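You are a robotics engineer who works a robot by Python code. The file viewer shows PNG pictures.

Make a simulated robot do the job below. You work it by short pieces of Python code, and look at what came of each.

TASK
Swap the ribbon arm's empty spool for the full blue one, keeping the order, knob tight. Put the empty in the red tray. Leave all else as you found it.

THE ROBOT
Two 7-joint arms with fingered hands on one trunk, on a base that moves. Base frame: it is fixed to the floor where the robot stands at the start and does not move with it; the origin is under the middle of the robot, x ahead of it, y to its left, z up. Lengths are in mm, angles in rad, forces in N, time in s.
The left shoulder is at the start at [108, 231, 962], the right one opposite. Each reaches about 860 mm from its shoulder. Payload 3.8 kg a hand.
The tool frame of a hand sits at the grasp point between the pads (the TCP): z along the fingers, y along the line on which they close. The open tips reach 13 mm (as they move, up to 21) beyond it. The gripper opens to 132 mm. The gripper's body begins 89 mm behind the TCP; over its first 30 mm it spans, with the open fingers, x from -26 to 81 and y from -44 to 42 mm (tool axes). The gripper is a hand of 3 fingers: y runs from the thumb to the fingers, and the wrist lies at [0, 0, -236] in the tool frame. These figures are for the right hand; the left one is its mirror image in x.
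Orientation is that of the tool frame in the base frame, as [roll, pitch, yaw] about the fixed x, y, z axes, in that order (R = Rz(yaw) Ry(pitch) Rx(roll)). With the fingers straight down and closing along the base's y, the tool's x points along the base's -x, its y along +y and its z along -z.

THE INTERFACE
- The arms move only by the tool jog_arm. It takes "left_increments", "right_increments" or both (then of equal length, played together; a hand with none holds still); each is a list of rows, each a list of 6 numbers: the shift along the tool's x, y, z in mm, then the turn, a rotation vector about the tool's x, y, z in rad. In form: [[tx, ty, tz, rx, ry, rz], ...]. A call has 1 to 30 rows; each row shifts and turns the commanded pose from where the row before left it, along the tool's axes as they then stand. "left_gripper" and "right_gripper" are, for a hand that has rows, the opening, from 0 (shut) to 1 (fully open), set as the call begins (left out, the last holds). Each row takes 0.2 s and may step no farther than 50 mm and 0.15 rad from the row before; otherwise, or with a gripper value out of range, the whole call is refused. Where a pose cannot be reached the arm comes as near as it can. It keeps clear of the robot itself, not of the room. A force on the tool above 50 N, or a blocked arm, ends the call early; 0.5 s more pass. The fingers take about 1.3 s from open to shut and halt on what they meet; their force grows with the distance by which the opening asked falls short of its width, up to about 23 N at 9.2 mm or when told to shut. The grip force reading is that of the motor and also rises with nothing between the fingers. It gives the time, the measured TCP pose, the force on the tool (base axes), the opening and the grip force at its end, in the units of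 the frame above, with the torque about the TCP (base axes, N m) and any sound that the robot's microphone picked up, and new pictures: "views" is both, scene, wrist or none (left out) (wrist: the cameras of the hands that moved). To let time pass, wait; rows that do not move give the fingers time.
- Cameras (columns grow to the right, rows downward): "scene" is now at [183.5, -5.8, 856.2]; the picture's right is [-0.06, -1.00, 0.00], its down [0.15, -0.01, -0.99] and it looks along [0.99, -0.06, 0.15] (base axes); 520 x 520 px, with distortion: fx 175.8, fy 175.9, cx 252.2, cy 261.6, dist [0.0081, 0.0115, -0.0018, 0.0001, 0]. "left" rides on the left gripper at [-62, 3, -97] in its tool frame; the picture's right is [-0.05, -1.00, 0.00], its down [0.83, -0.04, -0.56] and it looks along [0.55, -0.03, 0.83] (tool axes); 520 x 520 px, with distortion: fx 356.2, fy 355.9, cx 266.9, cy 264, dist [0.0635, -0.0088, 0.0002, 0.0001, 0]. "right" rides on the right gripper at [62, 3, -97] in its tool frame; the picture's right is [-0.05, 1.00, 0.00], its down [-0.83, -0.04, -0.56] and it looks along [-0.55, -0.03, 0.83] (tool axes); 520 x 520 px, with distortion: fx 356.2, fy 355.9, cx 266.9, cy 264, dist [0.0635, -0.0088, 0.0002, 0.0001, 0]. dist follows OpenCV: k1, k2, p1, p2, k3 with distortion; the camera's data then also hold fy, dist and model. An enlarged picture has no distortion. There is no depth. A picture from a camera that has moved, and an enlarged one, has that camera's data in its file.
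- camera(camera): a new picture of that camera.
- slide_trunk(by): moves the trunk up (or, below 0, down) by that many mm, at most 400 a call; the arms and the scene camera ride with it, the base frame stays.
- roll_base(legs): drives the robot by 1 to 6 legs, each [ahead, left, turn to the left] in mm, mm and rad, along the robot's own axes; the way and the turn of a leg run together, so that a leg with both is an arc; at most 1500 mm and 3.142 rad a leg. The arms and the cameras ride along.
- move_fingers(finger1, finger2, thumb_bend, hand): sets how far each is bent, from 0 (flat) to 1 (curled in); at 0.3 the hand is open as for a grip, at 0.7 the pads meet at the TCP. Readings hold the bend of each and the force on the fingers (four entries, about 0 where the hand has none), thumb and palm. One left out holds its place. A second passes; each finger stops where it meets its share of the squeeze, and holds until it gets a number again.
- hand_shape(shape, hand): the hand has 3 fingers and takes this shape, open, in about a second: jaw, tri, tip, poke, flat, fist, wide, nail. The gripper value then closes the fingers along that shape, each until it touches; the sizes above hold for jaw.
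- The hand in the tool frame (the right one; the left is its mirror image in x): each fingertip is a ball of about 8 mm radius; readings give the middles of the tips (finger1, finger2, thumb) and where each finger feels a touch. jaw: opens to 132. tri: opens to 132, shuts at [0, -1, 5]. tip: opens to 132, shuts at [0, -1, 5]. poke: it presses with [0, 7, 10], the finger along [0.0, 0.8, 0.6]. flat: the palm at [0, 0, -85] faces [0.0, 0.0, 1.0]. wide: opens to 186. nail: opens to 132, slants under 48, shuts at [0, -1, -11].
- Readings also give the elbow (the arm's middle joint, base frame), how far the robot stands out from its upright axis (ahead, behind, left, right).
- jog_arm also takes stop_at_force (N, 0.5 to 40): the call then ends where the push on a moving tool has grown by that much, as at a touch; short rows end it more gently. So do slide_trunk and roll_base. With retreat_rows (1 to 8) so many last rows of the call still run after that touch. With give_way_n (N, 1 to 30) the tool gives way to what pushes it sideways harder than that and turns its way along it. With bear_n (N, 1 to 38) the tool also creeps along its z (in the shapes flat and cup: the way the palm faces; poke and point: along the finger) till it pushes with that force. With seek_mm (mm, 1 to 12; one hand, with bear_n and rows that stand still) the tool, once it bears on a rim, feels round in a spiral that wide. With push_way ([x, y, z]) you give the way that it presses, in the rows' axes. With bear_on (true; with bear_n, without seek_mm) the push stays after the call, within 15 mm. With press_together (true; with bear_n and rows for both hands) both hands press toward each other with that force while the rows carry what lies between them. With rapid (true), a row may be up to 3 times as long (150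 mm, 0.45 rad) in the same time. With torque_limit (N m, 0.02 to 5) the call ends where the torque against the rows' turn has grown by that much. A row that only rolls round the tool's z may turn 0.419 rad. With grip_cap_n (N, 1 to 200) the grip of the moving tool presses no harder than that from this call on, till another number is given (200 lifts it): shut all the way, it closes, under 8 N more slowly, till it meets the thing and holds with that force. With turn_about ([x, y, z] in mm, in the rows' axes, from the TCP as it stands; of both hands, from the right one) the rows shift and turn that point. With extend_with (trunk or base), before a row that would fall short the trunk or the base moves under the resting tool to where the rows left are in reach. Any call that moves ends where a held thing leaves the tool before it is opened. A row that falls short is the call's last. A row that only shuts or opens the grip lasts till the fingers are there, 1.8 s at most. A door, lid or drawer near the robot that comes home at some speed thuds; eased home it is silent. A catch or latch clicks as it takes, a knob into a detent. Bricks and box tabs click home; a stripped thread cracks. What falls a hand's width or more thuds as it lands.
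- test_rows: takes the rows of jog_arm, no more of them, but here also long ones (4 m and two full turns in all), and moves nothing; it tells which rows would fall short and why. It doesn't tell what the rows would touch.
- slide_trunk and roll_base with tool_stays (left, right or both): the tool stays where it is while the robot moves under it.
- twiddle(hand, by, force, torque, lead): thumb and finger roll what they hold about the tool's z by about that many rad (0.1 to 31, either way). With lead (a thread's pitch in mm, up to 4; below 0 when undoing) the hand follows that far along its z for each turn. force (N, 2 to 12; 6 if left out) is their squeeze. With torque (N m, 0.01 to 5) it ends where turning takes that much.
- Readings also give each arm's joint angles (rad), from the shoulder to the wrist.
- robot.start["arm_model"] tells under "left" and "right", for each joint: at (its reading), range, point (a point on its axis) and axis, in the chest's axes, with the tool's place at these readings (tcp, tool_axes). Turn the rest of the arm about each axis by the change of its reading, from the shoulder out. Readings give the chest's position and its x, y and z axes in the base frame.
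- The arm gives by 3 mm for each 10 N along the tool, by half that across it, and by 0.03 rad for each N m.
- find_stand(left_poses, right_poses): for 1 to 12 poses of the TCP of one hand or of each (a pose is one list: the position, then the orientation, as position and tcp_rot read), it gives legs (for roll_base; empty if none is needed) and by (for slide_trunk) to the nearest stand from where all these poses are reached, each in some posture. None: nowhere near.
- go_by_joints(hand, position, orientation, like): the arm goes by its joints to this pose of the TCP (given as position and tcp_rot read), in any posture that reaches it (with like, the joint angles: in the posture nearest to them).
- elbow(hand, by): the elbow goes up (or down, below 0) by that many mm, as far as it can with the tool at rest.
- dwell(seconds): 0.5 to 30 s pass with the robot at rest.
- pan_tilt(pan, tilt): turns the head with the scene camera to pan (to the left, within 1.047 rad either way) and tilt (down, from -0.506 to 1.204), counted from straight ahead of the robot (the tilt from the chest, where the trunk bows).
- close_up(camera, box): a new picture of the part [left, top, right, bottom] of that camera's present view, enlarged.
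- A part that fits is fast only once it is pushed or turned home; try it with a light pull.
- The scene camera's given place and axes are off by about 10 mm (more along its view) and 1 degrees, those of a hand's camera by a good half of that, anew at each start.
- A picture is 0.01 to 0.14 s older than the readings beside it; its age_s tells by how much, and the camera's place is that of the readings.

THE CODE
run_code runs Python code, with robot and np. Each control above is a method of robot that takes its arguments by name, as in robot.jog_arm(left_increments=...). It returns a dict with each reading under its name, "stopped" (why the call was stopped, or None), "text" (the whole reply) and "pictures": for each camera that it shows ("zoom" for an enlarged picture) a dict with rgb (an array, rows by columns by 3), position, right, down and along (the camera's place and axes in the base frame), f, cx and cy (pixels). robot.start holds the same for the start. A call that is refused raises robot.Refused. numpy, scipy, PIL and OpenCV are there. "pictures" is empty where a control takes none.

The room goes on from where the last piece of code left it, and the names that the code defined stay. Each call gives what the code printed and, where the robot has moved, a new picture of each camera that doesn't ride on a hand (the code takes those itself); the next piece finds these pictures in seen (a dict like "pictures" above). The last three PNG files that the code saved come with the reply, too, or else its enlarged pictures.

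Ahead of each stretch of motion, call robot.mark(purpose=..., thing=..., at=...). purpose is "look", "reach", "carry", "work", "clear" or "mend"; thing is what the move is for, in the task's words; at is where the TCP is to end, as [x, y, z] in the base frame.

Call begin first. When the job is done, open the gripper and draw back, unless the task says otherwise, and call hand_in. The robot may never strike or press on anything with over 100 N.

Request:
begin()

```text
The code runs in /workdir/runs/start0.
clock: 0.0
left_position: [418.5, 133.4, 1080.6]
left_tcp_rot: [-3.141, 0.001, -3.141]
left_ft_force: [0.6, 0.2, -0.6]
left_moment: [0.0, 0.03, 0.02]
left_opening: 132.2
left_grasp_force: 0.0
left_shape: jaw
left_bend: [0.3, 0.3, 0.3]
left_finger forces: [0.1, 0.0, 0.1, 0.0, 0.0, 0.1]
left_fingertips: [[-12.1, 73.8, 4.6], [12.4, 74.0, 4.6], [-0.2, -74.9, 3.8]]
left_joint angles: [2.953, 1.14, -1.426, 1.567, -0.829, 2.011, -0.344]
left_elbow: [307.0, 369.8, 1172.3]
right_position: [392.3, -196.2, 1081.4]
right_tcp_rot: [3.141, 0.0, 3.14]
right_ft_force: [0.5, 0.9, -0.1]
right_moment: [-0.01, 0.03, 0.01]
right_opening: 131.5
right_grasp_force: 0.1
right_shape: jaw
right_bend: [0.3, 0.3, 0.3]
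right_finger forces: [0.0, 0.0, 0.1, 0.0, 0.0, 0.0]
right_fingertips: [[12.4, 73.9, 4.6], [-12.2, 74.2, 5.1], [-0.3, -74.9, 4.2]]
right_joint angles: [0.246, 2.56, 1.131, 1.496, -0.668, 1.958, 2.492]
right_elbow: [216.8, -398.5, 1184.3]
trunk travel left (down, up): [-239.0, 243.0]
robot x, y, heading: [-1.7, 1.3, 0.0]
stands out: [506.0, 299.0, 440.0, 475.0]
chest position: [66.3, -0.4, 944.0]
chest axes: [[0.8097, 0.0, -0.5869], [0.0, 1.0, 0.0], [0.5869, 0.0, 0.8097]]
head pan, tilt: [-0.058, -0.147]
at 0 s; pictures: scene
```

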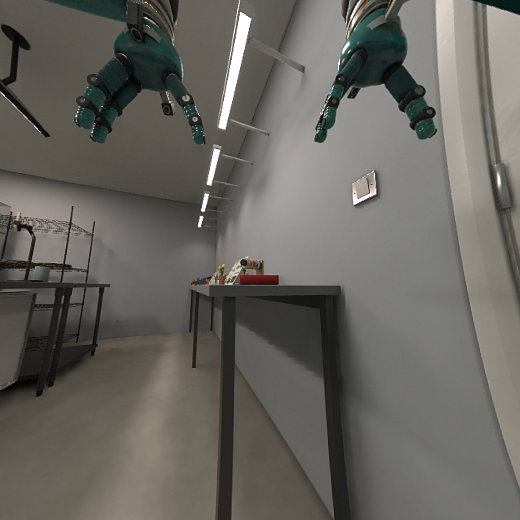

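```python
print(robot.start.keys())
r=robot.close_up(camera="scene", box=[180,230,300,320])
print(r['text'])
print(robot.start['arm_model'])
for c in ['left','right']:
    r=robot.camera(camera=c)
    from PIL import Image
    Image.fromarray(r['pictures'][c]['rgb']).save(f'{c}.png')
r=robot.close_up(camera="scene", box=[200,240,290,310])
Image.fromarray(r['pictures']['zoom']['rgb']).save('z.png')
```

```text
dict_keys(['stopped', 'text', 'clock', 'left_position', 'left_tcp_rot', 'left_ft_force', 'left_moment', 'left_opening', 'left_grasp_force', 'left_shape', 'left_bend', 'left_finger forces', 'left_fingertips', 'left_joint angles', 'left_elbow', 'right_position', 'right_tcp_rot', 'right_ft_force', 'right_moment', 'right_opening', 'right_grasp_force', 'right_shape', 'right_bend', 'right_finger forces', 'right_fingertips', 'right_joint angles', 'right_elbow', 'trunk travel left (down, up)', 'robot x, y, heading', 'stands out', 'chest position', 'chest axes', 'head pan, tilt', 'pictures', 'arm_model'])
4.34 times; it has an f, cx and cy of its own
{'left': {'at': [2.9524, 1.13918, -1.42663, 1.56661, -0.8299, 2.00992, -0.344], 'range': [[-1.15192, 2.96706], [-0.40143, 2.56563], [-2.56563, 2.56563], [0.03491, 2.51327], [-2.86234, 2.86234], [-2.00713, 2.00713], [-3.00197, 3.00197]], 'point': [[20.0, 173.9, 0.0], [23.8, 231.0, 38.6], [36.0, 281.0, 120.5], [64.3, 372.4, 327.0], [67.8, 306.7, 402.0], [67.4, 134.5, 508.2], [99.6, 134.4, 463.7]], 'axis': [[0.0, -0.9553, -0.2955], [-0.9822, -0.0556, 0.1797], [-0.1256, -0.517, -0.8467], [0.9921, -0.0677, -0.1059], [0.0021, 0.8512, -0.5249], [0.7623, 0.3384, 0.5517], [-0.5867, 0.0014, 0.8098]], 'slides': [False, False, False, False, False, False, False], 'tcp': [206.0, 134.2, 316.8], 'tool_axes': [[-0.8098, -0.0012, -0.5867], [-0.0002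, 1.0, -0.0018], [0.5867, -0.0014, -0.8098]]}, 'right': {'at': [0.24627, 2.55987, 1.13045, 1.49645, -0.66829, 1.95878, 2.49181], 'range': [[-1.15192, 2.96706], [-0.40143, 2.56563], [-2.56563, 2.56563], [0.03491, 2.51327], [-2.86234, 2.86234], [-2.00713, 2.00713], [-3.00197, 3.00197]], 'point': [[20.0, -173.9, 0.0], [25.0, -242.7, 0.6], [10.0, -296.4, 79.6], [-17.8, -398.6, 281.1], [-0.9, -346.5, 364.4], [45.8, -197.4, 493.0], [78.1, -197.4, 448.5]], 'axis': [[0.0, -0.9553, 0.2955], [-0.9698, -0.072, -0.2329], [-0.155, -0.5551, 0.8172], [-0.9575, 0.2881, 0.014], [0.231, 0.7369, 0.6353], [-0.6446, 0.605, -0.4675], [0.5873, 0.0003, -0.8094]], 'slides': [False, False, False, False, False, False, False], 'tcp': [184.6, -197.3, 301.7], 'tool_axes': [[-0.8094, -0.0001, -0.5873], [-0.0002, 1.0, 0.0002], [0.5873, 0.0003, -0.8094]]}}
at 0 s; pictures: left.png, right.png, z.png
```

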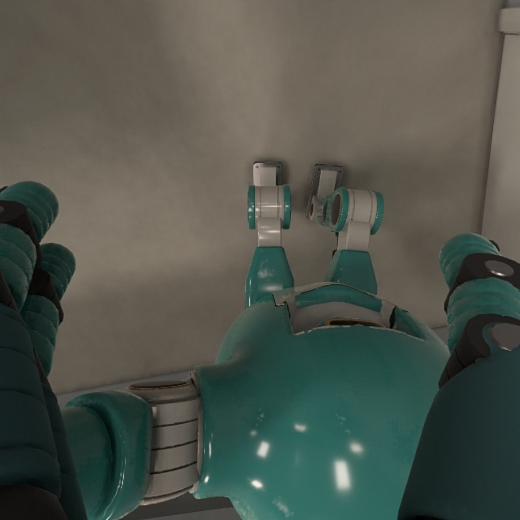

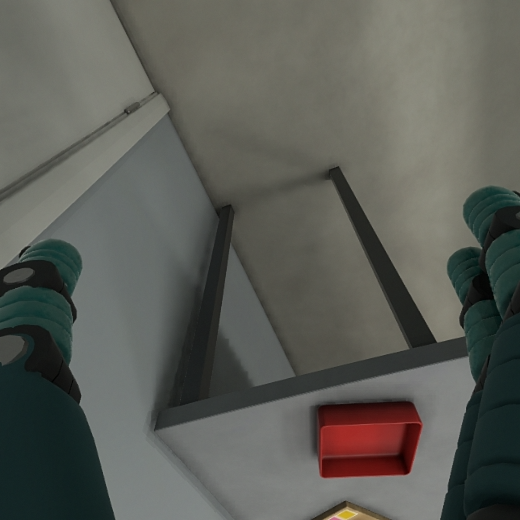

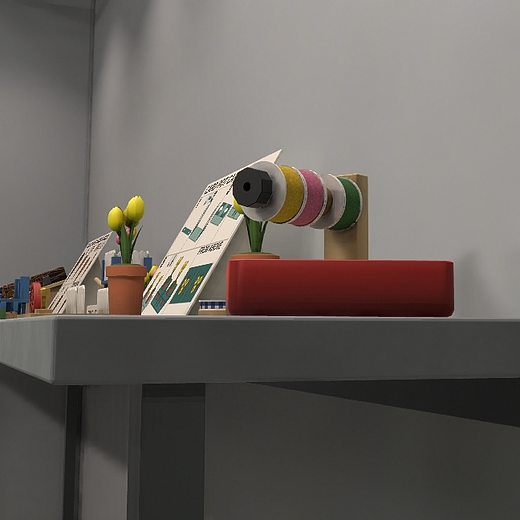

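```python
import cv2
from PIL import Image
from scipy.spatial.transform import Rotation as Rot
np.set_printoptions(precision=3, suppress=True, linewidth=160)
S0=robot.camera(camera='scene')['pictures']['scene']
R0=robot.camera(camera='right')['pictures']['right']
print({k:v for k,v in S0.items() if k!='rgb'})
print({k:v for k,v in R0.items() if k!='rgb'})
def ray(P,u,v):
    if 'dist' in P and P['dist'] is not None:
        K=np.array([[P['f'],0,P['cx']],[0,P.get('fy',P['f']),P['cy']],[0,0,1]],float)
        x,y=cv2.undistortPointsIter(np.array([[[u,v]]],float),K,np.array(P['dist'],float),None,None,(cv2.TERM_CRITERIA_COUNT|cv2.TERM_CRITERIA_EPS,100,1e-9))[0,0]
    else:
        x=(u-P['cx'])/P['f']; y=(v-P['cy'])/P.get('fy',P['f'])
    d=np.array(P['right'])*x+np.array(P['down'])*y+np.array(P['along'])
    return np.array(P['position'],float), d/np.linalg.norm(d)
def onz(P,u,v,z):
    o,d=ray(P,u,v); return o+d*(z-o[2])/d[2]
def tri(*obs):
    A=np.zeros((3,3));b=np.zeros(3);rs=[]
    for P,u,v in obs:
        o,d=ray(P,u,v);M=np.eye(3)-np.outer(d,d);A+=M;b+=M@o;rs.append((o,M))
    p=np.linalg.solve(A,b)
    return p,[round(float(np.linalg.norm(M@(p-o))),1) for o,M in rs]
def proj(P,p):
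    q=np.array(p,float)-np.array(P['position'])
    B=np.array([P['right'],P['down'],P['along']],float).T
    c=np.linalg.solve(B,q)
    x,y=c[0]/c[2],c[1]/c[2]
    if 'dist' in P and P['dist'] is not None:
        k1,k2,p1,p2,k3=P['dist'];r2=x*x+y*y;f=1+k1*r2+k2*r2*r2+k3*r2**3
        x,y=x*f+2*p1*x*y+p2*(r2+2*x*x), y*f+p1*(r2+2*y*y)+2*p2*x*y
    return np.array([P['cx']+P['f']*x,P['cy']+P.get('fy',P['f'])*y])
print('legs',onz(R0,335,169,0),onz(R0,226,207,0))
print('wall floor',onz(S0,213,332,0),onz(S0,325,518,0),onz(S0,194,368,0))
print('corner wall',tri((S0,340,286),(R0,155,430)))
print('tray',tri((S0,279,275),(R0,318,407)),tri((S0,240,275),(R0,414,404)))
for u,v in [(155,430),(470,355)]: print(onz(R0,u,v,862))
Image.fromarray(S0['rgb']).resize((1040,1040),Image.LANCZOS).save('s.png')
z=robot.close_up(camera='right',box=[280,370,460,520]);Image.fromarray(z['pictures']['zoom']['rgb']).save('z.png')
```

```text
{'position': array([183.5,  -5.8, 856.2]), 'right': array([-0.058, -0.998,  0.   ]), 'down': array([ 0.145, -0.009, -0.989]), 'along': array([ 0.988, -0.058,  0.146]), 'f': 175.8, 'cx': 252.2, 'cy': 261.6, 'fy': 175.9, 'dist': array([ 0.008,  0.011, -0.002,  0.   ,  0.   ]), 'model': 'radial', 'age_s': 0.045}
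{'position': array([ 329.2, -194. , 1177.6]), 'right': array([ 0.051,  0.999, -0.001]), 'down': array([ 0.831, -0.042,  0.555]), 'along': array([ 0.554, -0.029, -0.832]), 'f': 356.2, 'cx': 266.9, 'cy': 264.0, 'fy': 355.9, 'dist': array([ 0.064, -0.009,  0.   ,  0.   ,  0.   ]), 'model': 'radial', 'age_s': 0.035}
legs [742.719  12.325   0.   ] [ 861.177 -369.245    0.   ]
wall floor [3805.111  546.43     0.   ] [1002.762 -328.514   -0.   ] [2261.19   499.948   -0.   ]
corner wall (array([ 839.635, -385.587,  860.308]), [6.3, 6.3])
tray (array([ 753.751, -138.064,  892.333]), [11.7, 11.7]) (array([754.28, -11.46, 890.05]), [13.4, 13.4])
[ 831.504 -388.964  862.   ]
[688.939  41.187 862.   ]
at 0 s; pictures: s.png, z.png
```

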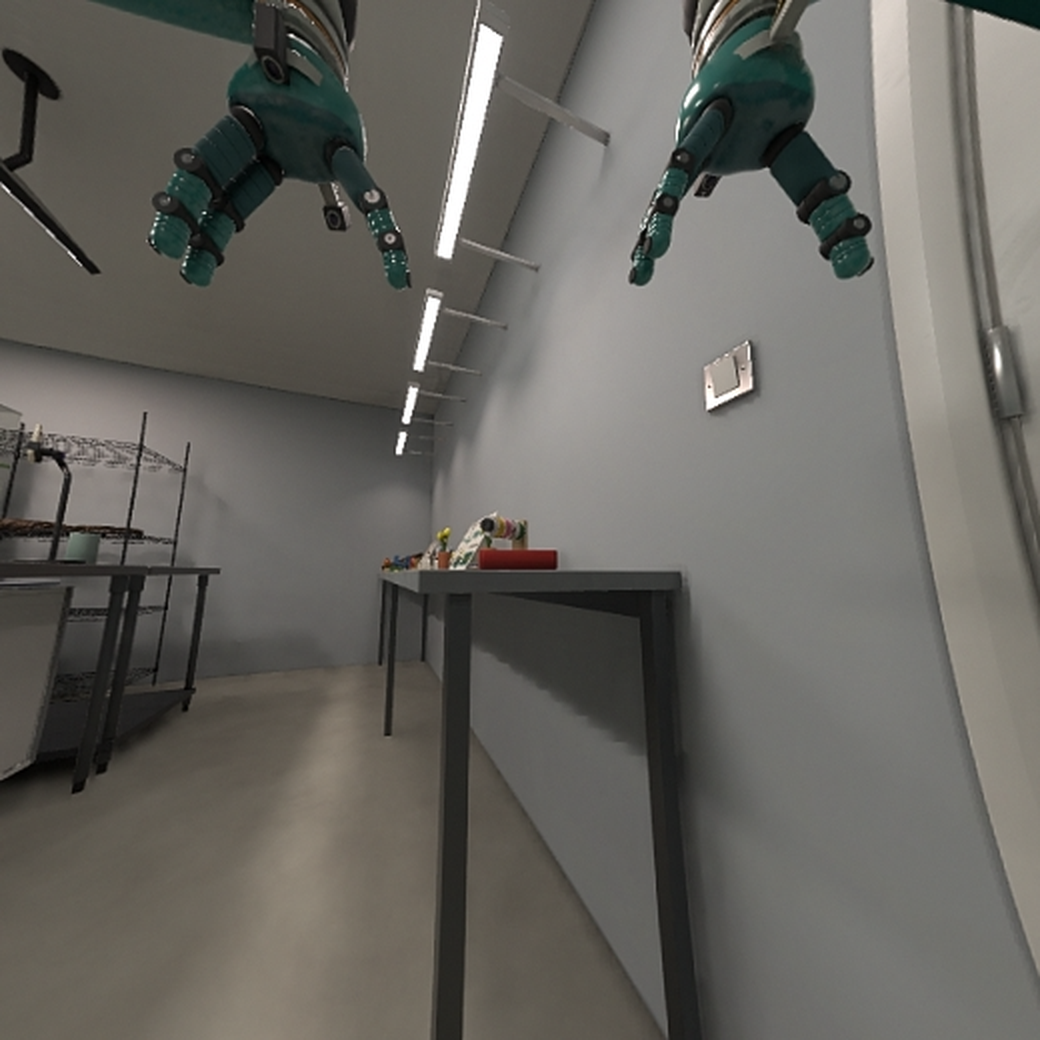

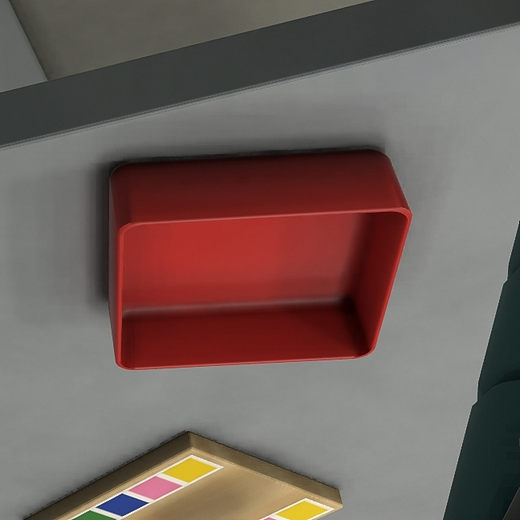

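```python
Z=z['pictures']['zoom']
print({k:v for k,v in Z.items() if k!='rgb'})
for n,(u,v,h) in dict(basecorner=(190,445,874),bc2=(341,500,874),b3=(45,518,874),t1=(118,226,895),t2=(412,209,895),t3=(372,355,895),t4=(116,367,895)).items(): print(n,onz(Z,u,v,h))
z2=robot.close_up(camera="scene", box=[200,240,290,330]);Z2=z2['pictures']['zoom'];Image.fromarray(Z2['rgb']).save('z.png')
z3=robot.close_up(camera="scene", box=[0,200,260,460]);Image.fromarray(z3['pictures']['zoom']['rgb']).save('z3.png')
print(onz(S0,39,396,0),onz(S0,50,386,0),onz(S0,93,356,0),onz(S0,0,388,0))
print(robot.start['text'])
```

```text
{'position': array([ 329.2, -194. , 1177.6]), 'right': array([ 0.051,  0.999, -0.001]), 'down': array([ 0.831, -0.042,  0.555]), 'along': array([ 0.554, -0.029, -0.832]), 'f': 1051.4, 'cx': -37.6, 'cy': -248.7, 'age_s': 0.035}
basecorner [1055.047  -90.333  874.   ]
bc2 [1138.351   14.653  874.   ]
b3 [1156.765 -180.93   874.   ]
t1 [ 784.724 -145.657  895.   ]
t2 [778.015 -12.468 895.   ]
t3 [907.832  -9.338 895.   ]
t4 [ 913.678 -142.771  895.   ]
[1909.249 1610.365    0.   ] [2050.587 1677.049    0.   ] [2719.536 1867.72     0.   ] [2097.524 2085.793    0.   ]
clock: 0.0
left_position: [418.5, 133.4, 1080.6]
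left_tcp_rot: [-3.141, 0.001, -3.141]
left_ft_force: [0.6, 0.2, -0.6]
left_moment: [0.0, 0.03, 0.02]
left_opening: 132.2
left_grasp_force: 0.0
left_shape: jaw
left_bend: [0.3, 0.3, 0.3]
left_finger forces: [0.1, 0.0, 0.1, 0.0, 0.0, 0.1]
left_fingertips: [[-12.1, 73.8, 4.6], [12.4, 74.0, 4.6], [-0.2, -74.9, 3.8]]
left_joint angles: [2.953, 1.14, -1.426, 1.567, -0.829, 2.011, -0.344]
left_elbow: [307.0, 369.8, 1172.3]
right_position: [392.3, -196.2, 1081.4]
right_tcp_rot: [3.141, 0.0, 3.14]
right_ft_force: [0.5, 0.9, -0.1]
right_moment: [-0.01, 0.03, 0.01]
right_opening: 131.5
right_grasp_force: 0.1
right_shape: jaw
right_bend: [0.3, 0.3, 0.3]
right_finger forces: [0.0, 0.0, 0.1, 0.0, 0.0, 0.0]
right_fingertips: [[12.4, 73.9, 4.6], [-12.2, 74.2, 5.1], [-0.3, -74.9, 4.2]]
right_joint angles: [0.246, 2.56, 1.131, 1.496, -0.668, 1.958, 2.492]
right_elbow: [216.8, -398.5, 1184.3]
trunk travel left (down, up): [-239.0, 243.0]
robot x, y, heading: [-1.7, 1.3, 0.0]
stands out: [506.0, 299.0, 440.0, 475.0]
chest position: [66.3, -0.4, 944.0]
chest axes: [[0.8097, 0.0, -0.5869], [0.0, 1.0, 0.0], [0.5869, 0.0, 0.8097]]
head pan, tilt: [-0.058, -0.147]
at 0 s; pictures: z.png, z3.png
```

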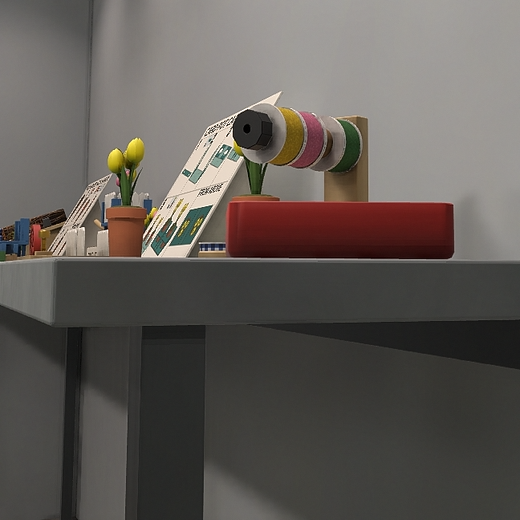

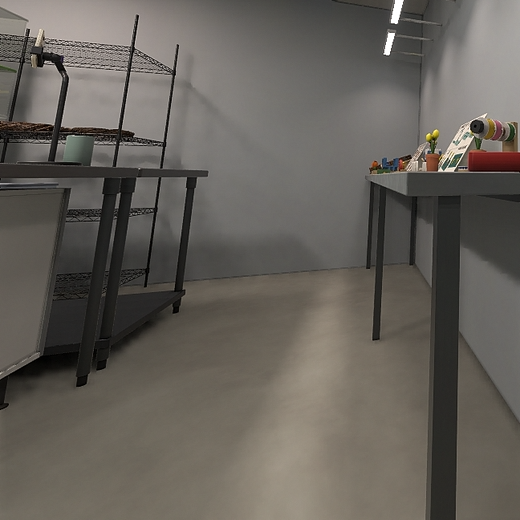

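```python
robot.mark(purpose="look",thing="ribbon arm and spools on the table",at=[392,-196,1300])
r=robot.slide_trunk(by=230)
print(r['text'])
```

```text
clock: 4.0
left_position: [418.1, 134.8, 1310.7]
left_tcp_rot: [3.14, -0.005, -3.139]
left_ft_force: [0.7, 0.0, -0.4]
left_moment: [0.02, 0.01, 0.01]
left_opening: 132.2
left_grasp_force: 0.1
left_shape: jaw
left_bend: [0.3, 0.3, 0.3]
left_finger forces: [0.1, 0.1, 0.0, 0.1, 0.0, 0.1]
left_fingertips: [[-12.1, 73.8, 4.6], [12.4, 74.0, 4.6], [-0.2, -74.9, 3.8]]
left_joint angles: [2.381, 0.969, -1.347, 1.309, -0.958, 2.018, -0.557]
left_elbow: [261.3, 342.4, 1404.4]
right_position: [263.1, -197.5, 1424.9]
right_tcp_rot: [-3.142, 0.365, -3.139]
right_ft_force: [0.4, 0.1, -0.2]
right_moment: [-0.01, -0.03, 0.0]
right_opening: 131.5
right_grasp_force: 0.0
right_shape: jaw
right_bend: [0.3, 0.3, 0.3]
right_finger forces: [0.0, 0.1, 0.0, 0.0, 0.0, 0.0]
right_fingertips: [[12.4, 73.9, 4.6], [-12.2, 74.2, 5.1], [-0.3, -74.9, 4.2]]
right_joint angles: [0.019, 2.562, 1.328, 1.429, -0.745, 2.018, 2.512]
right_elbow: [73.0, -395.6, 1446.9]
trunk travel left (down, up): [-469.0, 13.0]
robot x, y, heading: [-1.6, 1.3, 0.0]
stands out: [507.0, 280.0, 410.0, 470.0]
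chest position: [-2.5, 0.7, 1172.6]
chest axes: [[0.9815, 0.0, -0.1914], [0.0, 1.0, 0.0], [0.1914, 0.0, 0.9815]]
head pan, tilt: [-0.058, -0.002]
the right hand was carried 130.0 mm aside
at 4 s; pictures: scene
```

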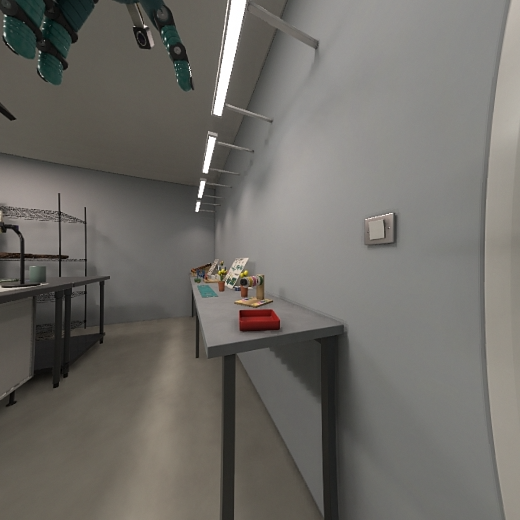

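```python
S1=seen['scene'];print({k:v for k,v in S1.items() if k!='rgb'})
def zoom(cam,box,name=None,size=None):
    P=robot.close_up(camera=cam,box=[int(b) for b in box])['pictures']['zoom']
    if name:
        im=Image.fromarray(P['rgb'])
        if size: im=im.resize((size,size),Image.LANCZOS)
        im.save(name)
    return P
Z1=zoom('scene',[200,250,290,340],'z.png',1040)
Z1b=zoom('scene',[180,230,360,410],'z2.png')
```

```text
{'position': array([ 212.7,   -6. , 1096.5]), 'right': array([-0.058, -0.998,  0.   ]), 'down': array([ 0.002, -0.   , -1.   ]), 'along': array([ 0.998, -0.058,  0.002]), 'f': 175.8, 'cx': 252.2, 'cy': 261.6, 'fy': 175.9, 'dist': array([ 0.008,  0.011, -0.002,  0.   ,  0.   ]), 'model': 'radial', 'age_s': 0.023}
at 4 s; pictures: z.png, z2.png
```

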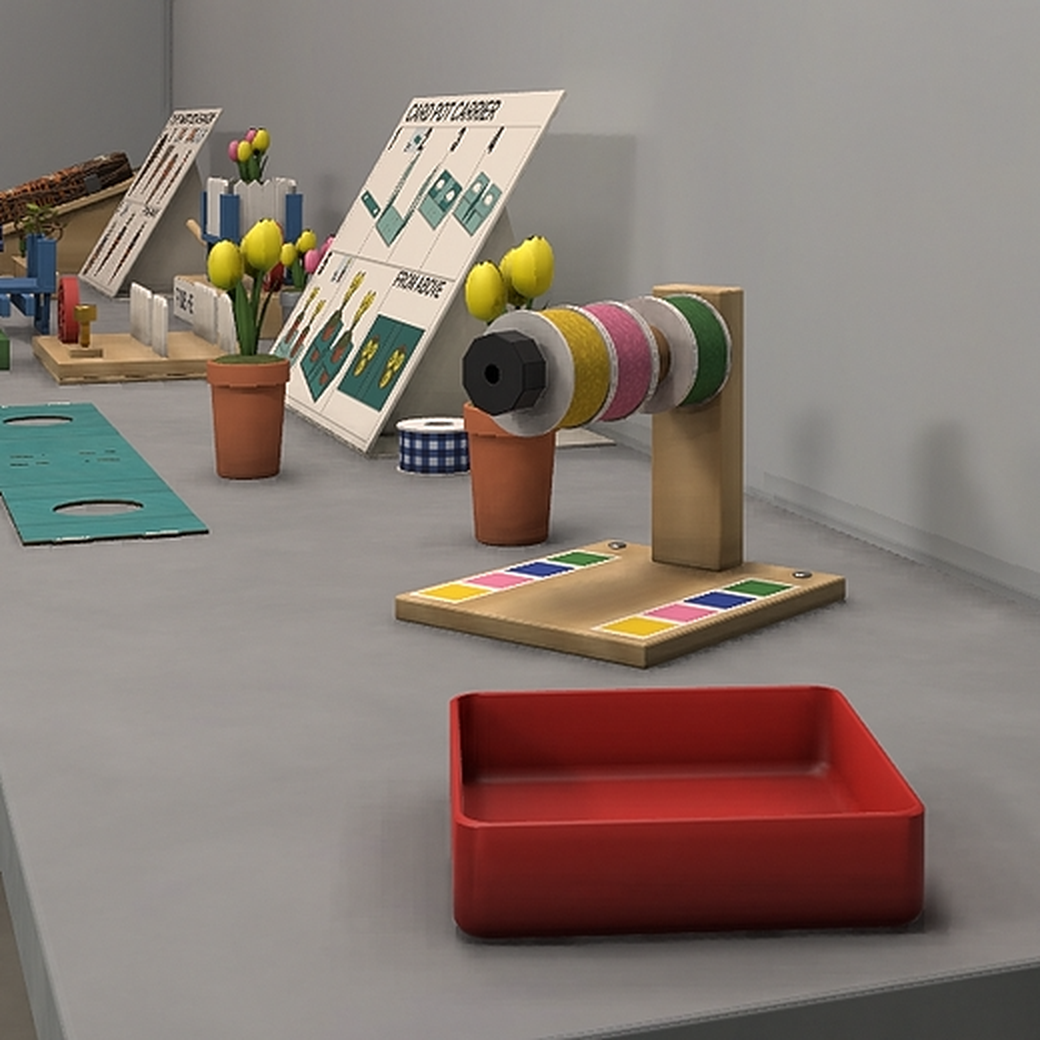

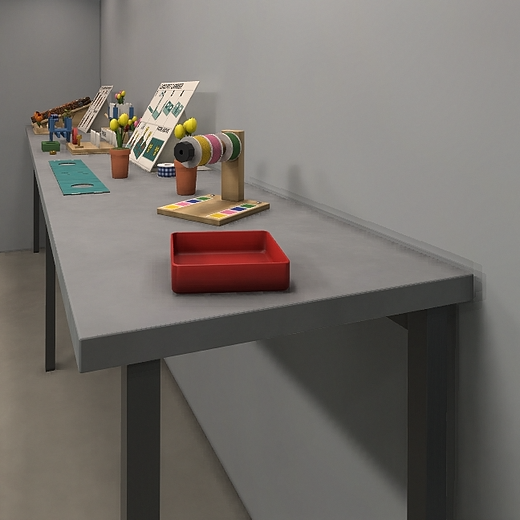

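```python
H=860
print('knob',tri((Z1,492/2,374/2),(Z2,248,129)))
print('post top corner',tri((Z1,744/2,291/2),(Z2,368,120)))
print('table corner',tri((Z1b,80,340),(Z2,56,262)))
for n,(u,v,h) in dict(bc=(644,666,H),bl=(396,617,H),br=(845,598,H),blue=(434,468,H),pot1=(513,538,H),pot2=(248,473,H),card=(368,455,H),green=(207,532,H),green2=(24,545,H),trayl=(456,935,H),trayr=(922,925,H)).items(): print(n,onz(Z1,u/2,v/2,h))
for u,v in [(80,340),(473,276),(33,160),(27,128)]: print(onz(Z1b,u,v,H))
print('legs',onz(Z1b,50,371,0),onz(Z1b,36,252,0))
Z1c=zoom('scene',[180,250,250,320],'z.png',1040)
```

```text
knob (array([1124.308,   -9.95 ,  990.306]), [0.6, 0.6])
post top corner (array([1243.132, -138.219, 1017.942]), [0.1, 0.1])
table corner (array([702.487,  87.455, 862.175]), [0.5, 0.5])
bc [1118.435  -77.169  860.   ]
bl [1217.981   37.563  860.   ]
br [1245.995 -190.616  860.   ]
blue [1668.832   30.078  860.   ]
pot1 [1411.965  -22.743  860.   ]
pot2 [1654.786  160.256  860.   ]
card [1731.211   80.563  860.   ]
green [1440.843  159.925  860.   ]
green2 [1407.892  260.546  860.   ]
trayl [816.463   2.44  860.   ]
trayr [ 815.981 -137.082  860.   ]
[706.977  88.789 860.   ]
[ 849.971 -384.474  860.   ]
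[2038.906  507.657  860.   ]
[3699.444 1014.373  860.   ]
legs [2256.083  502.524    0.   ] [3787.528  978.877    0.   ]
at 4 s; pictures: z.png
```

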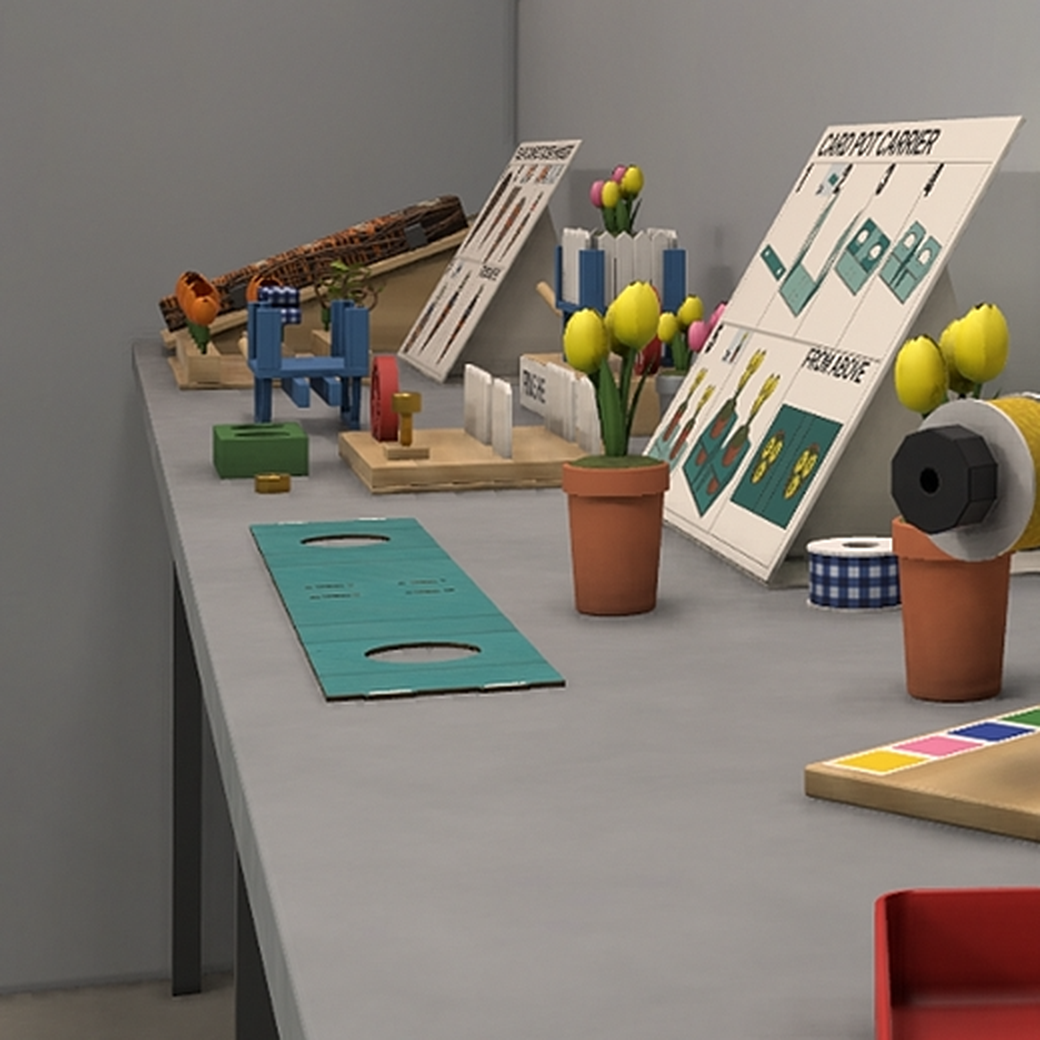

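```python
from scipy.optimize import least_squares
AM=robot.start['arm_model']
def fk(h,q,full=False):
    m=AM[h];R=np.eye(3);t=np.zeros(3);pts=[]
    for i in range(7):
        a=np.array(m['axis'][i]);a=a/np.linalg.norm(a);p=np.array(m['point'][i])
        pts.append(R@p+t)
        Ri=Rot.from_rotvec(a*(q[i]-m['at'][i])).as_matrix()
        t=R@(p-Ri@p)+t;R=R@Ri
    T=np.array(m['tool_axes']).T
    if full: return R@np.array(m['tcp'])+t,R@T,pts
    return R@np.array(m['tcp'])+t,R@T
st=r
def chest(st): return np.array(st['chest position']),np.array(st['chest axes']).T
cp,cR=chest(st)
for h in ['left','right']:
    p,R,pts=fk(h,st[h+'_joint angles'],True);print(cp+cR@p,Rot.from_matrix(cR@R).as_euler('xyz'),st[h+'_position'],st[h+'_tcp_rot']);print(np.array([cp+cR@x for x in pts]))
    print(np.linalg.norm(pts[3]-pts[1]),np.linalg.norm(pts[5]-pts[3]),np.linalg.norm(p-pts[5]))
L1=robot.camera(camera='left')['pictures']['left'];R1=robot.camera(camera='right')['pictures']['right']
Image.fromarray(L1['rgb']).save('l.png');Image.fromarray(R1['rgb']).save('r.png')
```

```text
[ 420.729  134.517 1311.122] [-3.14  -0.004 -3.141] [418.1, 134.8, 1310.7] [3.14, -0.005, -3.139]
[[  17.13   174.6   1168.772]
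 [  37.316  233.246 1199.069]
 [ 102.131  274.316 1257.964]
 [ 262.637  343.328 1403.809]
 [ 324.957  289.534 1460.165]
 [ 421.834  134.838 1547.43 ]
 [ 421.561  134.728 1492.503]]
323.7414524822628 299.0645934711171 236.31337044030025
[ 263.892 -197.241 1426.529] [3.14  0.364 3.141] [263.1, -197.5, 1424.9] [-3.142, 0.365, -3.139]
[[  17.13  -173.2   1168.772]
 [  17.544 -242.183 1168.701]
 [  31.858 -295.165 1248.309]
 [  74.911 -394.711 1448.449]
 [ 110.483 -344.817 1527.087]
 [ 179.704 -197.545 1647.373]
 [ 199.3   -197.497 1595.997]]
323.7545203567231 299.0448589287435 236.3496139341437
at 4 s; pictures: l.png, r.png
```

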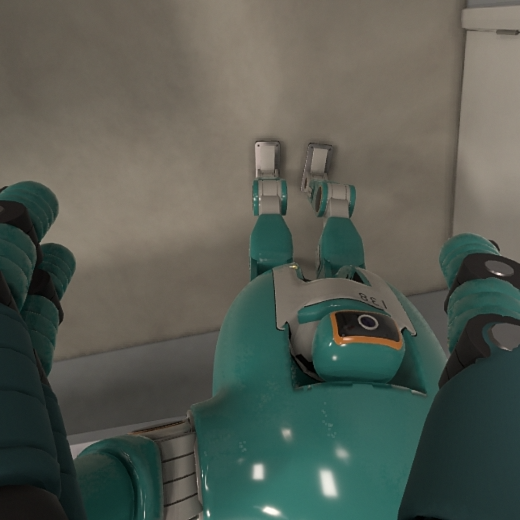

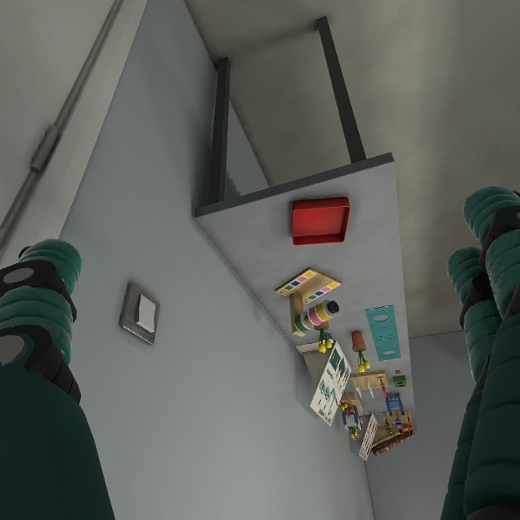

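```python
Zr=zoom('right',[265,255,375,365],'z.png',1040)
Zr2=zoom('right',[310,330,430,450],'z2.png',1040)
```

```text
at 4 s; pictures: z.png, z2.png
```

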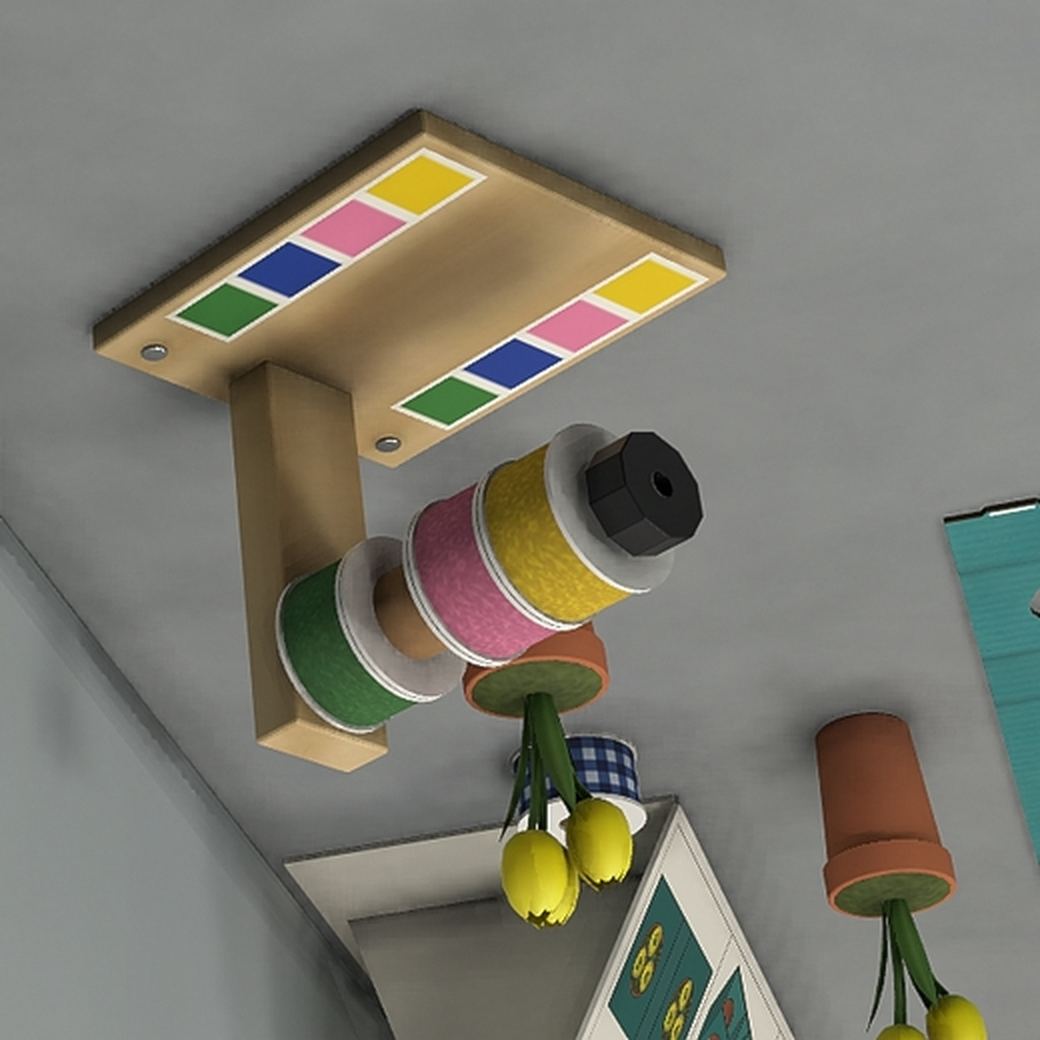

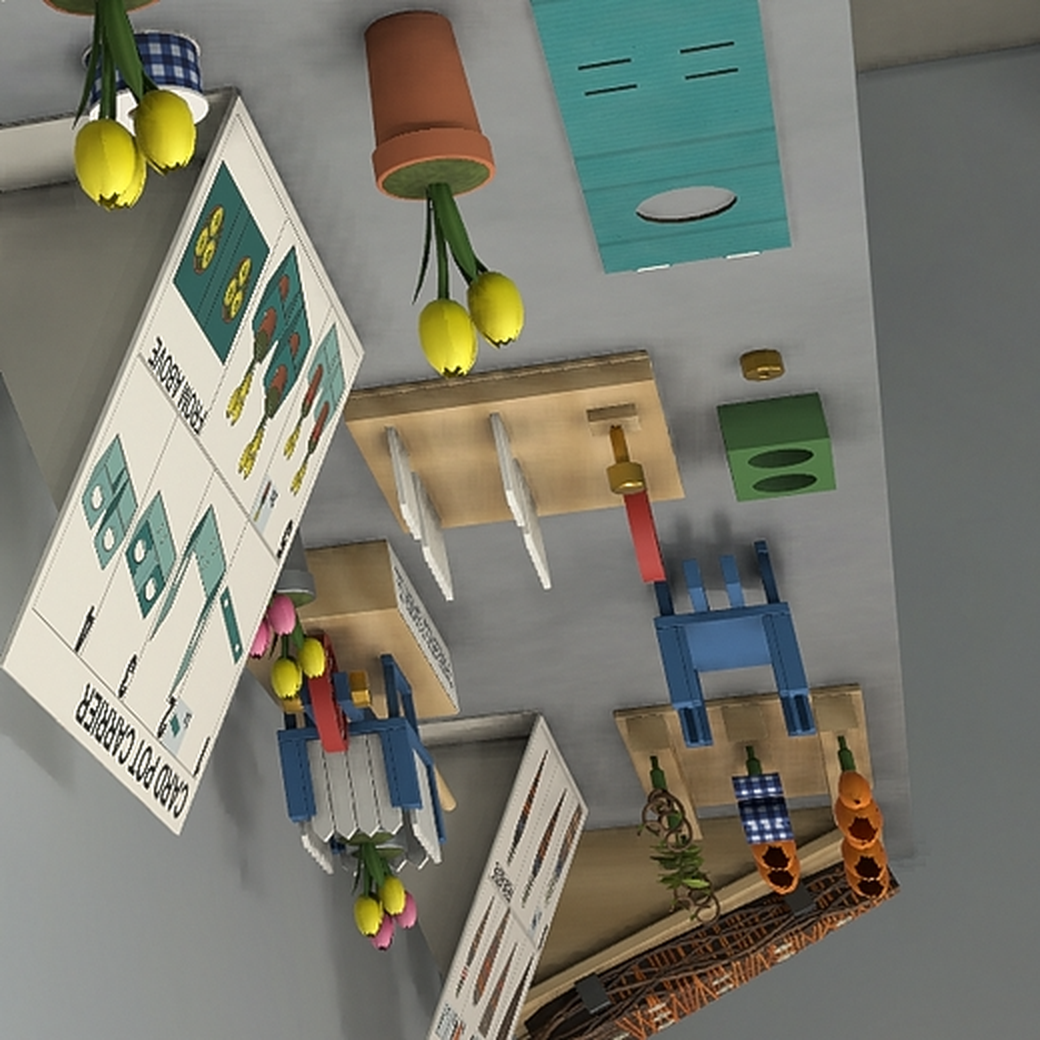

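```python
def T2(a,b): return tri((Z1,a[0]/2,a[1]/2),(Zr,b[0]/2,b[1]/2))
for n,a,b in [('knob',(492,374),(661,483)),('bc top',(644,646),(424,134)),('bc bot',(644,666),(419,110)),('bl top',(396,598),(726,272)),('br top',(845,578),(95,348)),('screwR',(801,574),(153,352)),('screwL',(617,545),(387,444)),('posttopR',(744,291),(258,741)),('card',(368,452),(679,800)),('tulip',(483,290),(598,840))]:
    print(n,T2(a,b))
```

```text
knob (array([1118.928,  -18.019,  987.176]), [9.5, 9.5])
bc top (array([1088.516,  -83.789,  872.171]), [9.8, 9.8])
bc bot (array([1087.434,  -84.213,  863.566]), [10.3, 10.3])
bl top (array([1177.615,   26.204,  874.325]), [10.5, 10.5])
br top (array([1217.516, -195.121,  871.89 ]), [10.3, 10.3])
screwR (array([1219.394, -173.797,  873.581]), [10.9, 10.9])
screwL (array([1290.662,  -86.551,  874.931]), [11.1, 11.1])
posttopR (array([1241.147, -146.052, 1014.476]), [8.8, 8.8])
card (array([1642.438,   63.869,  871.22 ]), [12.5, 12.5])
tulip (array([1360.122,  -15.853, 1005.796]), [11.6, 11.6])
at 4 s; pictures: none, as the robot has not moved
```

```python
def Rz(a): return Rot.from_euler('z',a).as_matrix()
def chest_at(x,y,hd,s=230):
    f=s/230.;t=0.627+(0.1926-0.627)*f
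    c=np.array([68+(-0.9-68)*f,0,944+228.6*f])
    return np.array([x,y,0])+Rz(hd)@c, Rz(hd)@Rot.from_euler('y',t).as_matrix()
def rodr(a,t):
    K=np.array([[0,-a[2],a[1]],[a[2],0,-a[0]],[-a[1],a[0],0]]);return np.eye(3)+np.sin(t)*K+(1-np.cos(t))*K@K
AX={h:[np.array(a)/np.linalg.norm(a) for a in AM[h]['axis']] for h in AM}
PT={h:np.array(AM[h]['point']) for h in AM}
def fkj(h,q):
    m=AM[h];R=np.eye(3);t=np.zeros(3);pts=[];axs=[]
    for i in range(7):
        a=AX[h][i];p=PT[h][i];pts.append(R@p+t);axs.append(R@a)
        Ri=rodr(a,q[i]-m['at'][i]);t=R@(p-Ri@p)+t;R=R@Ri
    P=R@np.array(m['tcp'])+t;pts=np.array(pts);axs=np.array(axs)
    J=np.vstack([np.cross(axs,P-pts).T,axs.T*300])
    return P,R@np.array(m['tool_axes']).T,pts,J
def ik(h,ch,p,R,q0,iters=60,center=0.3):
    cp,cR=ch;pc=cR.T@(np.array(p)-cp);Rc=cR.T@R
    rg=np.array(AM[h]['range']);mid=rg.mean(1);half=(rg[:,1]-rg[:,0])/2
    q=np.array(q0,float)
    for k in range(iters):
        P,Rt,pts,J=fkj(h,q)
        e=np.r_[pc-P,300*Rot.from_matrix(Rc@Rt.T).as_rotvec()]
        Ji=J.T@np.linalg.inv(J@J.T+100*np.eye(6))
        g=-((q-mid)/half)**3*center*(k<iters-10)
        dq=Ji@e+(np.eye(7)-np.linalg.pinv(J)@J)@g
        dq*=min(1,0.4/max(1e-9,np.abs(dq).max()))
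        q=np.clip(q+dq,rg[:,0],rg[:,1])
    P,Rt,pts,J=fkj(h,q)
    err=np.linalg.norm(np.r_[pc-P,300*Rot.from_matrix(Rc@Rt.T).as_rotvec()])
    return q,err,np.minimum(q-rg[:,0],rg[:,1]-q).min(),cp+cR@pts[3]
def toolR(h,yaw,pitch,roll=0):
    # pitch 0 = horizontal along yaw, pi/2 = straight down; hand camera on the upper/far side
    z=np.array([np.cos(yaw)*np.cos(pitch),np.sin(yaw)*np.cos(pitch),-np.sin(pitch)])
    up=np.array([np.cos(yaw)*np.sin(pitch),np.sin(yaw)*np.sin(pitch),np.cos(pitch)])
    x=up if h=='right' else -up
    return np.c_[x,np.cross(z,x),z]@Rz(roll)
rng=np.random.default_rng(0)
def iks(h,ch,p,R,n=12):
    rg=np.array(AM[h]['range']);out=[]
    for i in range(n):
        q,e,m,el=ik(h,ch,p,R,rg[:,0]+(rg[:,1]-rg[:,0])*rng.random(7))
        if e<2 and not any(np.abs(q-o[0]).max()<0.3 for o in out): out.append((q,m,el))
    return sorted(out,key=lambda o:-o[1])
E0=np.array([705,88,0.]);ta=np.array([.955,.295,0]);tn=np.array([-.295,.955,0])
K=np.array([1122,-12,987.]);ya=-0.72;u=np.array([np.cos(ya),np.sin(ya),0])
for al,off,hd in [(450,380,-1.27),(250,380,-0.95)]:
    b=E0+ta*al+tn*off;ch=chest_at(b[0],b[1],hd,200);print('stand',b,hd)
    for h in ['left','right']:
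        for nm,p,R in [('knob',K,toolR(h,ya,0)),('deep',K+100*u,toolR(h,ya,0)),('table',E0+ta*450-tn*80+[0,0,880],toolR(h,-1.0,np.pi/2)),('tray',[870,-70,890],toolR(h,-1.3,np.pi/2)),('blue',[1620,25,880],toolR(h,-0.7,np.pi/2))]:
            s=iks(h,ch,p,R);print(h,nm)
            for o in s[:3]: print('    ',o[0],round(o[1],2),o[2])
```

```text
stand [1022.65  583.65    0.  ] -1.27
left knob
     [ 2.071 -0.238 -2.172  0.891 -2.223  1.747  0.67 ] 0.16 [1132.963  306.442 1152.544]
     [ 1.931 -0.169 -1.921  0.896  0.581 -1.856 -2.591] 0.15 [1159.448  297.926 1126.265]
     [ 1.624 -0.141 -1.413  0.898 -0.148 -1.926 -2.919] 0.08 [1186.8    305.036 1055.051]
left deep
     [ 1.769 -0.072 -1.731  0.693  0.25  -1.646 -2.756] 0.25 [1199.294  292.266 1092.505]
     [ 1.305 -0.363 -0.236  0.677  1.717  1.332 -0.084] 0.04 [1154.276  344.779  992.055]
     [ 1.541 -0.1   -1.162  0.691 -0.41  -1.626 -3.001] 0.0 [1205.364  305.953 1040.407]
left table
     [ 1.876  0.614 -1.571  1.612 -1.448  1.303  0.063] 0.7 [1395.743  309.908 1191.49 ]
left tray
left blue
right knob
     [ 0.524  0.275 -0.149  1.977  0.554 -0.601  1.416] 0.54 [774.158 343.66  843.613]
     [ 1.512  1.108 -1.695  2.009 -0.732 -0.867 -2.469] 0.5 [ 685.359  166.182 1134.844]
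     [ 0.522  0.262 -0.139  1.976 -2.579  0.608 -1.746] 0.28 [777.501 345.605 842.447]
right deep
     [ 1.625  0.863 -1.731  1.632 -0.692 -0.753 -2.343] 0.66 [ 767.545  143.54  1134.075]
     [ 0.777  0.197 -0.188  1.606  0.536 -0.484  1.385] 0.6 [836.529 286.675 875.749]
     [ 1.346  0.852 -1.322  1.631  2.5    0.582  0.453] 0.36 [ 742.687  158.96  1065.834]
right table
     [ 1.87   0.617 -1.564  1.615 -1.453  1.308 -0.476] 0.7 [ 868.597  146.4   1190.122]
right tray
     [ 1.637  1.139 -1.456  1.251 -1.414  1.39  -1.089] 0.62 [ 690.831  164.361 1175.267]
     [ 1.486  1.11  -1.179  1.249  1.573 -1.514  2.061] 0.49 [ 686.398  165.431 1143.328]
     [ 1.881 -0.026  1.898  1.249  1.603  1.522 -2.389] 0.38 [ 999.499  199.142 1141.748]
right blue
stand [831.65 524.65   0.  ] -0.95
left knob
     [ 2.183 -0.036 -2.212  1.369 -2.417  1.625  0.899] 0.35 [1072.314  298.891 1208.387]
     [ 0.934 -0.225 -0.66   1.359 -1.165 -1.292  2.744] 0.18 [1053.216  409.2    902.607]
     [ 0.908 -0.257 -0.621  1.358  1.932  1.252 -0.414] 0.14 [1042.675  412.465  899.953]
left deep
     [ 2.016  0.027 -2.198  1.031 -2.585  1.388  0.723] 0.28 [1109.529  299.885 1166.013]
     [ 1.122 -0.234 -0.397  1.019  1.936  1.049 -0.277] 0.17 [1066.246  370.186  944.633]
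     [ 1.147 -0.184 -0.487  1.02  -1.119 -1.102  2.892] 0.11 [1080.121  368.146  948.519]
left table
     [ 1.839  0.695 -1.563  1.535 -1.44   1.318 -0.42 ] 0.69 [1292.349  402.151 1186.998]
left tray
left blue
right knob
     [ 0.504  0.015 -0.209  1.995 -0.19  -0.666  1.782] 0.42 [729.021 280.451 830.728]
     [ 1.655  0.897 -1.819  2.028 -0.392 -1.355 -2.597] 0.4 [ 719.514   24.78  1144.149]
     [ 0.826  0.664 -0.782  2.014  2.656  0.959 -0.317] 0.21 [653.759 104.055 928.741]
right deep
     [ 0.768 -0.035 -0.088  1.595 -0.171 -0.517  1.757] 0.37 [796.11  237.314 868.165]
     [ 1.056  0.584 -0.845  1.612  2.673  0.793 -0.185] 0.19 [721.388  82.974 964.449]
     [ 0.775 -0.256  0.149  1.596  0.042 -0.502  1.265] 0.15 [836.685 286.747 875.624]
right table
     [ 1.899  0.439 -1.577  1.305 -1.39   1.325 -0.291] 0.68 [ 871.657   92.388 1183.481]
right tray
     [ 1.565  1.305 -1.378  1.665 -1.48   1.378 -0.521] 0.63 [ 593.862   31.026 1180.623]
     [ 1.373  1.263 -1.093  1.661  1.559 -1.513  2.625] 0.38 [ 589.068   30.858 1144.103]
     [ 2.025 -0.201  2.046  1.661  1.558  1.441 -2.269] 0.2 [ 965.603  210.808 1164.423]
right blue
at 4 s; pictures: none, as the robot has not moved
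```

```python
for al,off,hd,s in [(620,300,-1.27,230),(620,270,-1.27,230),(600,300,-1.4,230),(620,300,-1.27,170)]:
    b=E0+ta*al+tn*off;ch=chest_at(b[0],b[1],hd,s);print('stand',b,hd,s)
    for yw in [-1.27,-2.8]:
        for B in [[1620,25,888],[1669,30,888]]:
            q,e,m,el=ik('left',ch,B,toolR('left',yw,np.pi/2),st['left_joint angles'],100);print('  ',yw,q,round(e,1),round(m,2),el)
print(onz(L1,267,143,0),onz(L1,320,146,0))
L0=dict(L1);L0['position']=np.array(L1['position'])
for zz in [500,600,700,800,860]: print(zz,onz(L1,270,212,zz),onz(L1,300,262,zz))
```

```text
stand [1208.6  557.4    0. ] -1.27 230
   -1.27 [ 1.632  0.723 -1.507  0.834 -1.395  1.377 -1.139] 0.0 0.63 [1629.321  319.271 1176.657]
   -1.27 [ 1.607  0.738 -1.484  0.704 -1.392  1.396 -1.287] 0.0 0.61 [1634.901  323.398 1171.006]
   -2.8 [ 1.614  0.722 -1.46   0.835 -1.434  1.395 -2.666] 0.0 0.34 [1630.196  320.039 1172.402]
   -2.8 [ 1.591  0.737 -1.435  0.705 -1.434  1.412 -2.814] 0.0 0.19 [1635.572  324.085 1167.492]
stand [1217.45  528.75    0.  ] -1.27 230
   -1.27 [ 1.625  0.844 -1.516  1.089 -1.415  1.344 -1.005] 0.0 0.66 [1668.058  313.49  1186.628]
   -1.27 [ 1.596  0.881 -1.498  0.999 -1.407  1.357 -1.137] 0.0 0.65 [1678.667  323.103 1182.787]
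   -2.8 [ 1.604  0.842 -1.472  1.09  -1.448  1.365 -2.532] 0.0 0.47 [1669.132  314.445 1181.488]
   -2.8 [ 1.574  0.88  -1.448  0.999 -1.443  1.378 -2.664] 0.0 0.34 [1679.643  324.124 1177.626]
stand [1189.5  551.5    0. ] -1.4 230
   -1.27 [ 1.552  1.011 -1.477  1.087 -1.414  1.347 -1.055] 0.0 0.66 [1653.653  315.707 1185.771]
   -1.27 [ 1.523  1.038 -1.458  0.977 -1.4    1.36  -1.196] 0.0 0.65 [1661.431  323.373 1181.742]
   -2.8 [ 1.529  1.009 -1.429  1.087 -1.446  1.368 -2.582] 0.0 0.42 [1654.657  316.679 1180.746]
   -2.8 [ 1.498  1.035 -1.403  0.978 -1.438  1.381 -2.723] 0.0 0.28 [1662.37   324.426 1176.615]
stand [1208.6  557.4    0. ] -1.27 170
   -1.27 [ 1.831  0.884 -1.502  1.036 -1.373  1.454 -1.043] 0.0 0.55 [1658.506  320.124 1153.272]
   -1.27 [ 1.805  0.917 -1.49   0.938 -1.373  1.468 -1.175] 0.0 0.54 [1668.109  328.003 1149.137]
   -2.8 [ 1.806  0.882 -1.449  1.036 -1.412  1.477 -2.568] 0.0 0.43 [1659.737  320.546 1147.469]
   -2.8 [ 1.781  0.915 -1.433  0.939 -1.415  1.49  -2.701] 0.0 0.3 [1669.202  328.48  1143.691]
[ 92.13  117.155   0.   ] [ 91.436 -88.304   0.   ]
500 [ 43.078 105.747 500.   ] [-119.891    4.076  500.   ]
600 [ 91.332 109.237 600.   ] [-53.667  18.777 600.   ]
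700 [139.587 112.727 700.   ] [ 12.558  33.478 700.   ]
800 [187.842 116.218 800.   ] [ 78.783  48.179 800.   ]
860 [216.795 118.312 860.   ] [118.517  57.    860.   ]
at 4 s; pictures: none, as the robot has not moved
```

```python
def arc(cur,tgt):
    d=Rz(-cur[2])[:2,:2]@(np.array(tgt[:2])-np.array(cur[:2]));th=tgt[2]-cur[2]
    k=1 if abs(th)<1e-6 else (th/2)/np.sin(th/2)
    v=Rz(-th/2)[:2,:2]@d*k
    return [float(v[0]),float(v[1]),float(th)]
b=E0+ta*610+tn*300
leg=arc(st['robot x, y, heading'],[b[0],b[1],-1.3]);print(b,leg)
robot.mark(purpose="reach",thing="full blue spool",at=[1440,190,1311])
st=robot.roll_base(legs=[leg]);print(st['text'])
```

```text
[1199.05  554.45    0.  ] [667.048111508384, 1253.384114547006, -1.3]
clock: 15.2
left_position: [1434.0, 166.0, 1310.7]
left_tcp_rot: [3.141, -0.004, 1.828]
left_ft_force: [0.8, -0.3, 0.4]
left_moment: [0.02, 0.01, 0.0]
left_opening: 132.2
left_grasp_force: 0.1
left_shape: jaw
left_bend: [0.3, 0.3, 0.3]
left_finger forces: [0.0, 0.0, 0.0, 0.0, 0.0, 0.1]
left_fingertips: [[-12.1, 73.8, 4.6], [12.4, 74.0, 4.6], [-0.2, -74.9, 3.8]]
left_joint angles: [2.382, 0.97, -1.347, 1.309, -0.958, 2.019, -0.555]
left_elbow: [1594.3, 372.7, 1401.9]
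right_position: [1073.9, 234.0, 1425.8]
right_tcp_rot: [-3.141, 0.367, 1.827]
right_ft_force: [-0.5, -0.8, 0.1]
right_moment: [0.0, 0.01, 0.0]
right_opening: 131.5
right_grasp_force: 0.0
right_shape: jaw
right_bend: [0.3, 0.3, 0.3]
right_finger forces: [0.1, 0.0, 0.1, 0.0, 0.0, 0.0]
right_fingertips: [[12.4, 73.9, 4.6], [-12.2, 74.2, 5.1], [-0.3, -74.9, 4.2]]
right_joint angles: [0.021, 2.562, 1.328, 1.429, -0.745, 2.018, 2.512]
right_elbow: [834.0, 369.3, 1446.9]
trunk travel left (down, up): [-467.0, 15.0]
robot x, y, heading: [1199.9, 537.9, -1.313]
stands out: [506.0, 280.0, 409.0, 470.0]
chest position: [1198.1, 541.1, 1171.4]
chest axes: [[0.2479, -0.9497, -0.1914], [0.9676, 0.2525, 0.0003], [0.048, -0.1852, 0.9815]]
head pan, tilt: [-0.058, 0.0]
cut short: leg 1
at 15 s; pictures: scene
```

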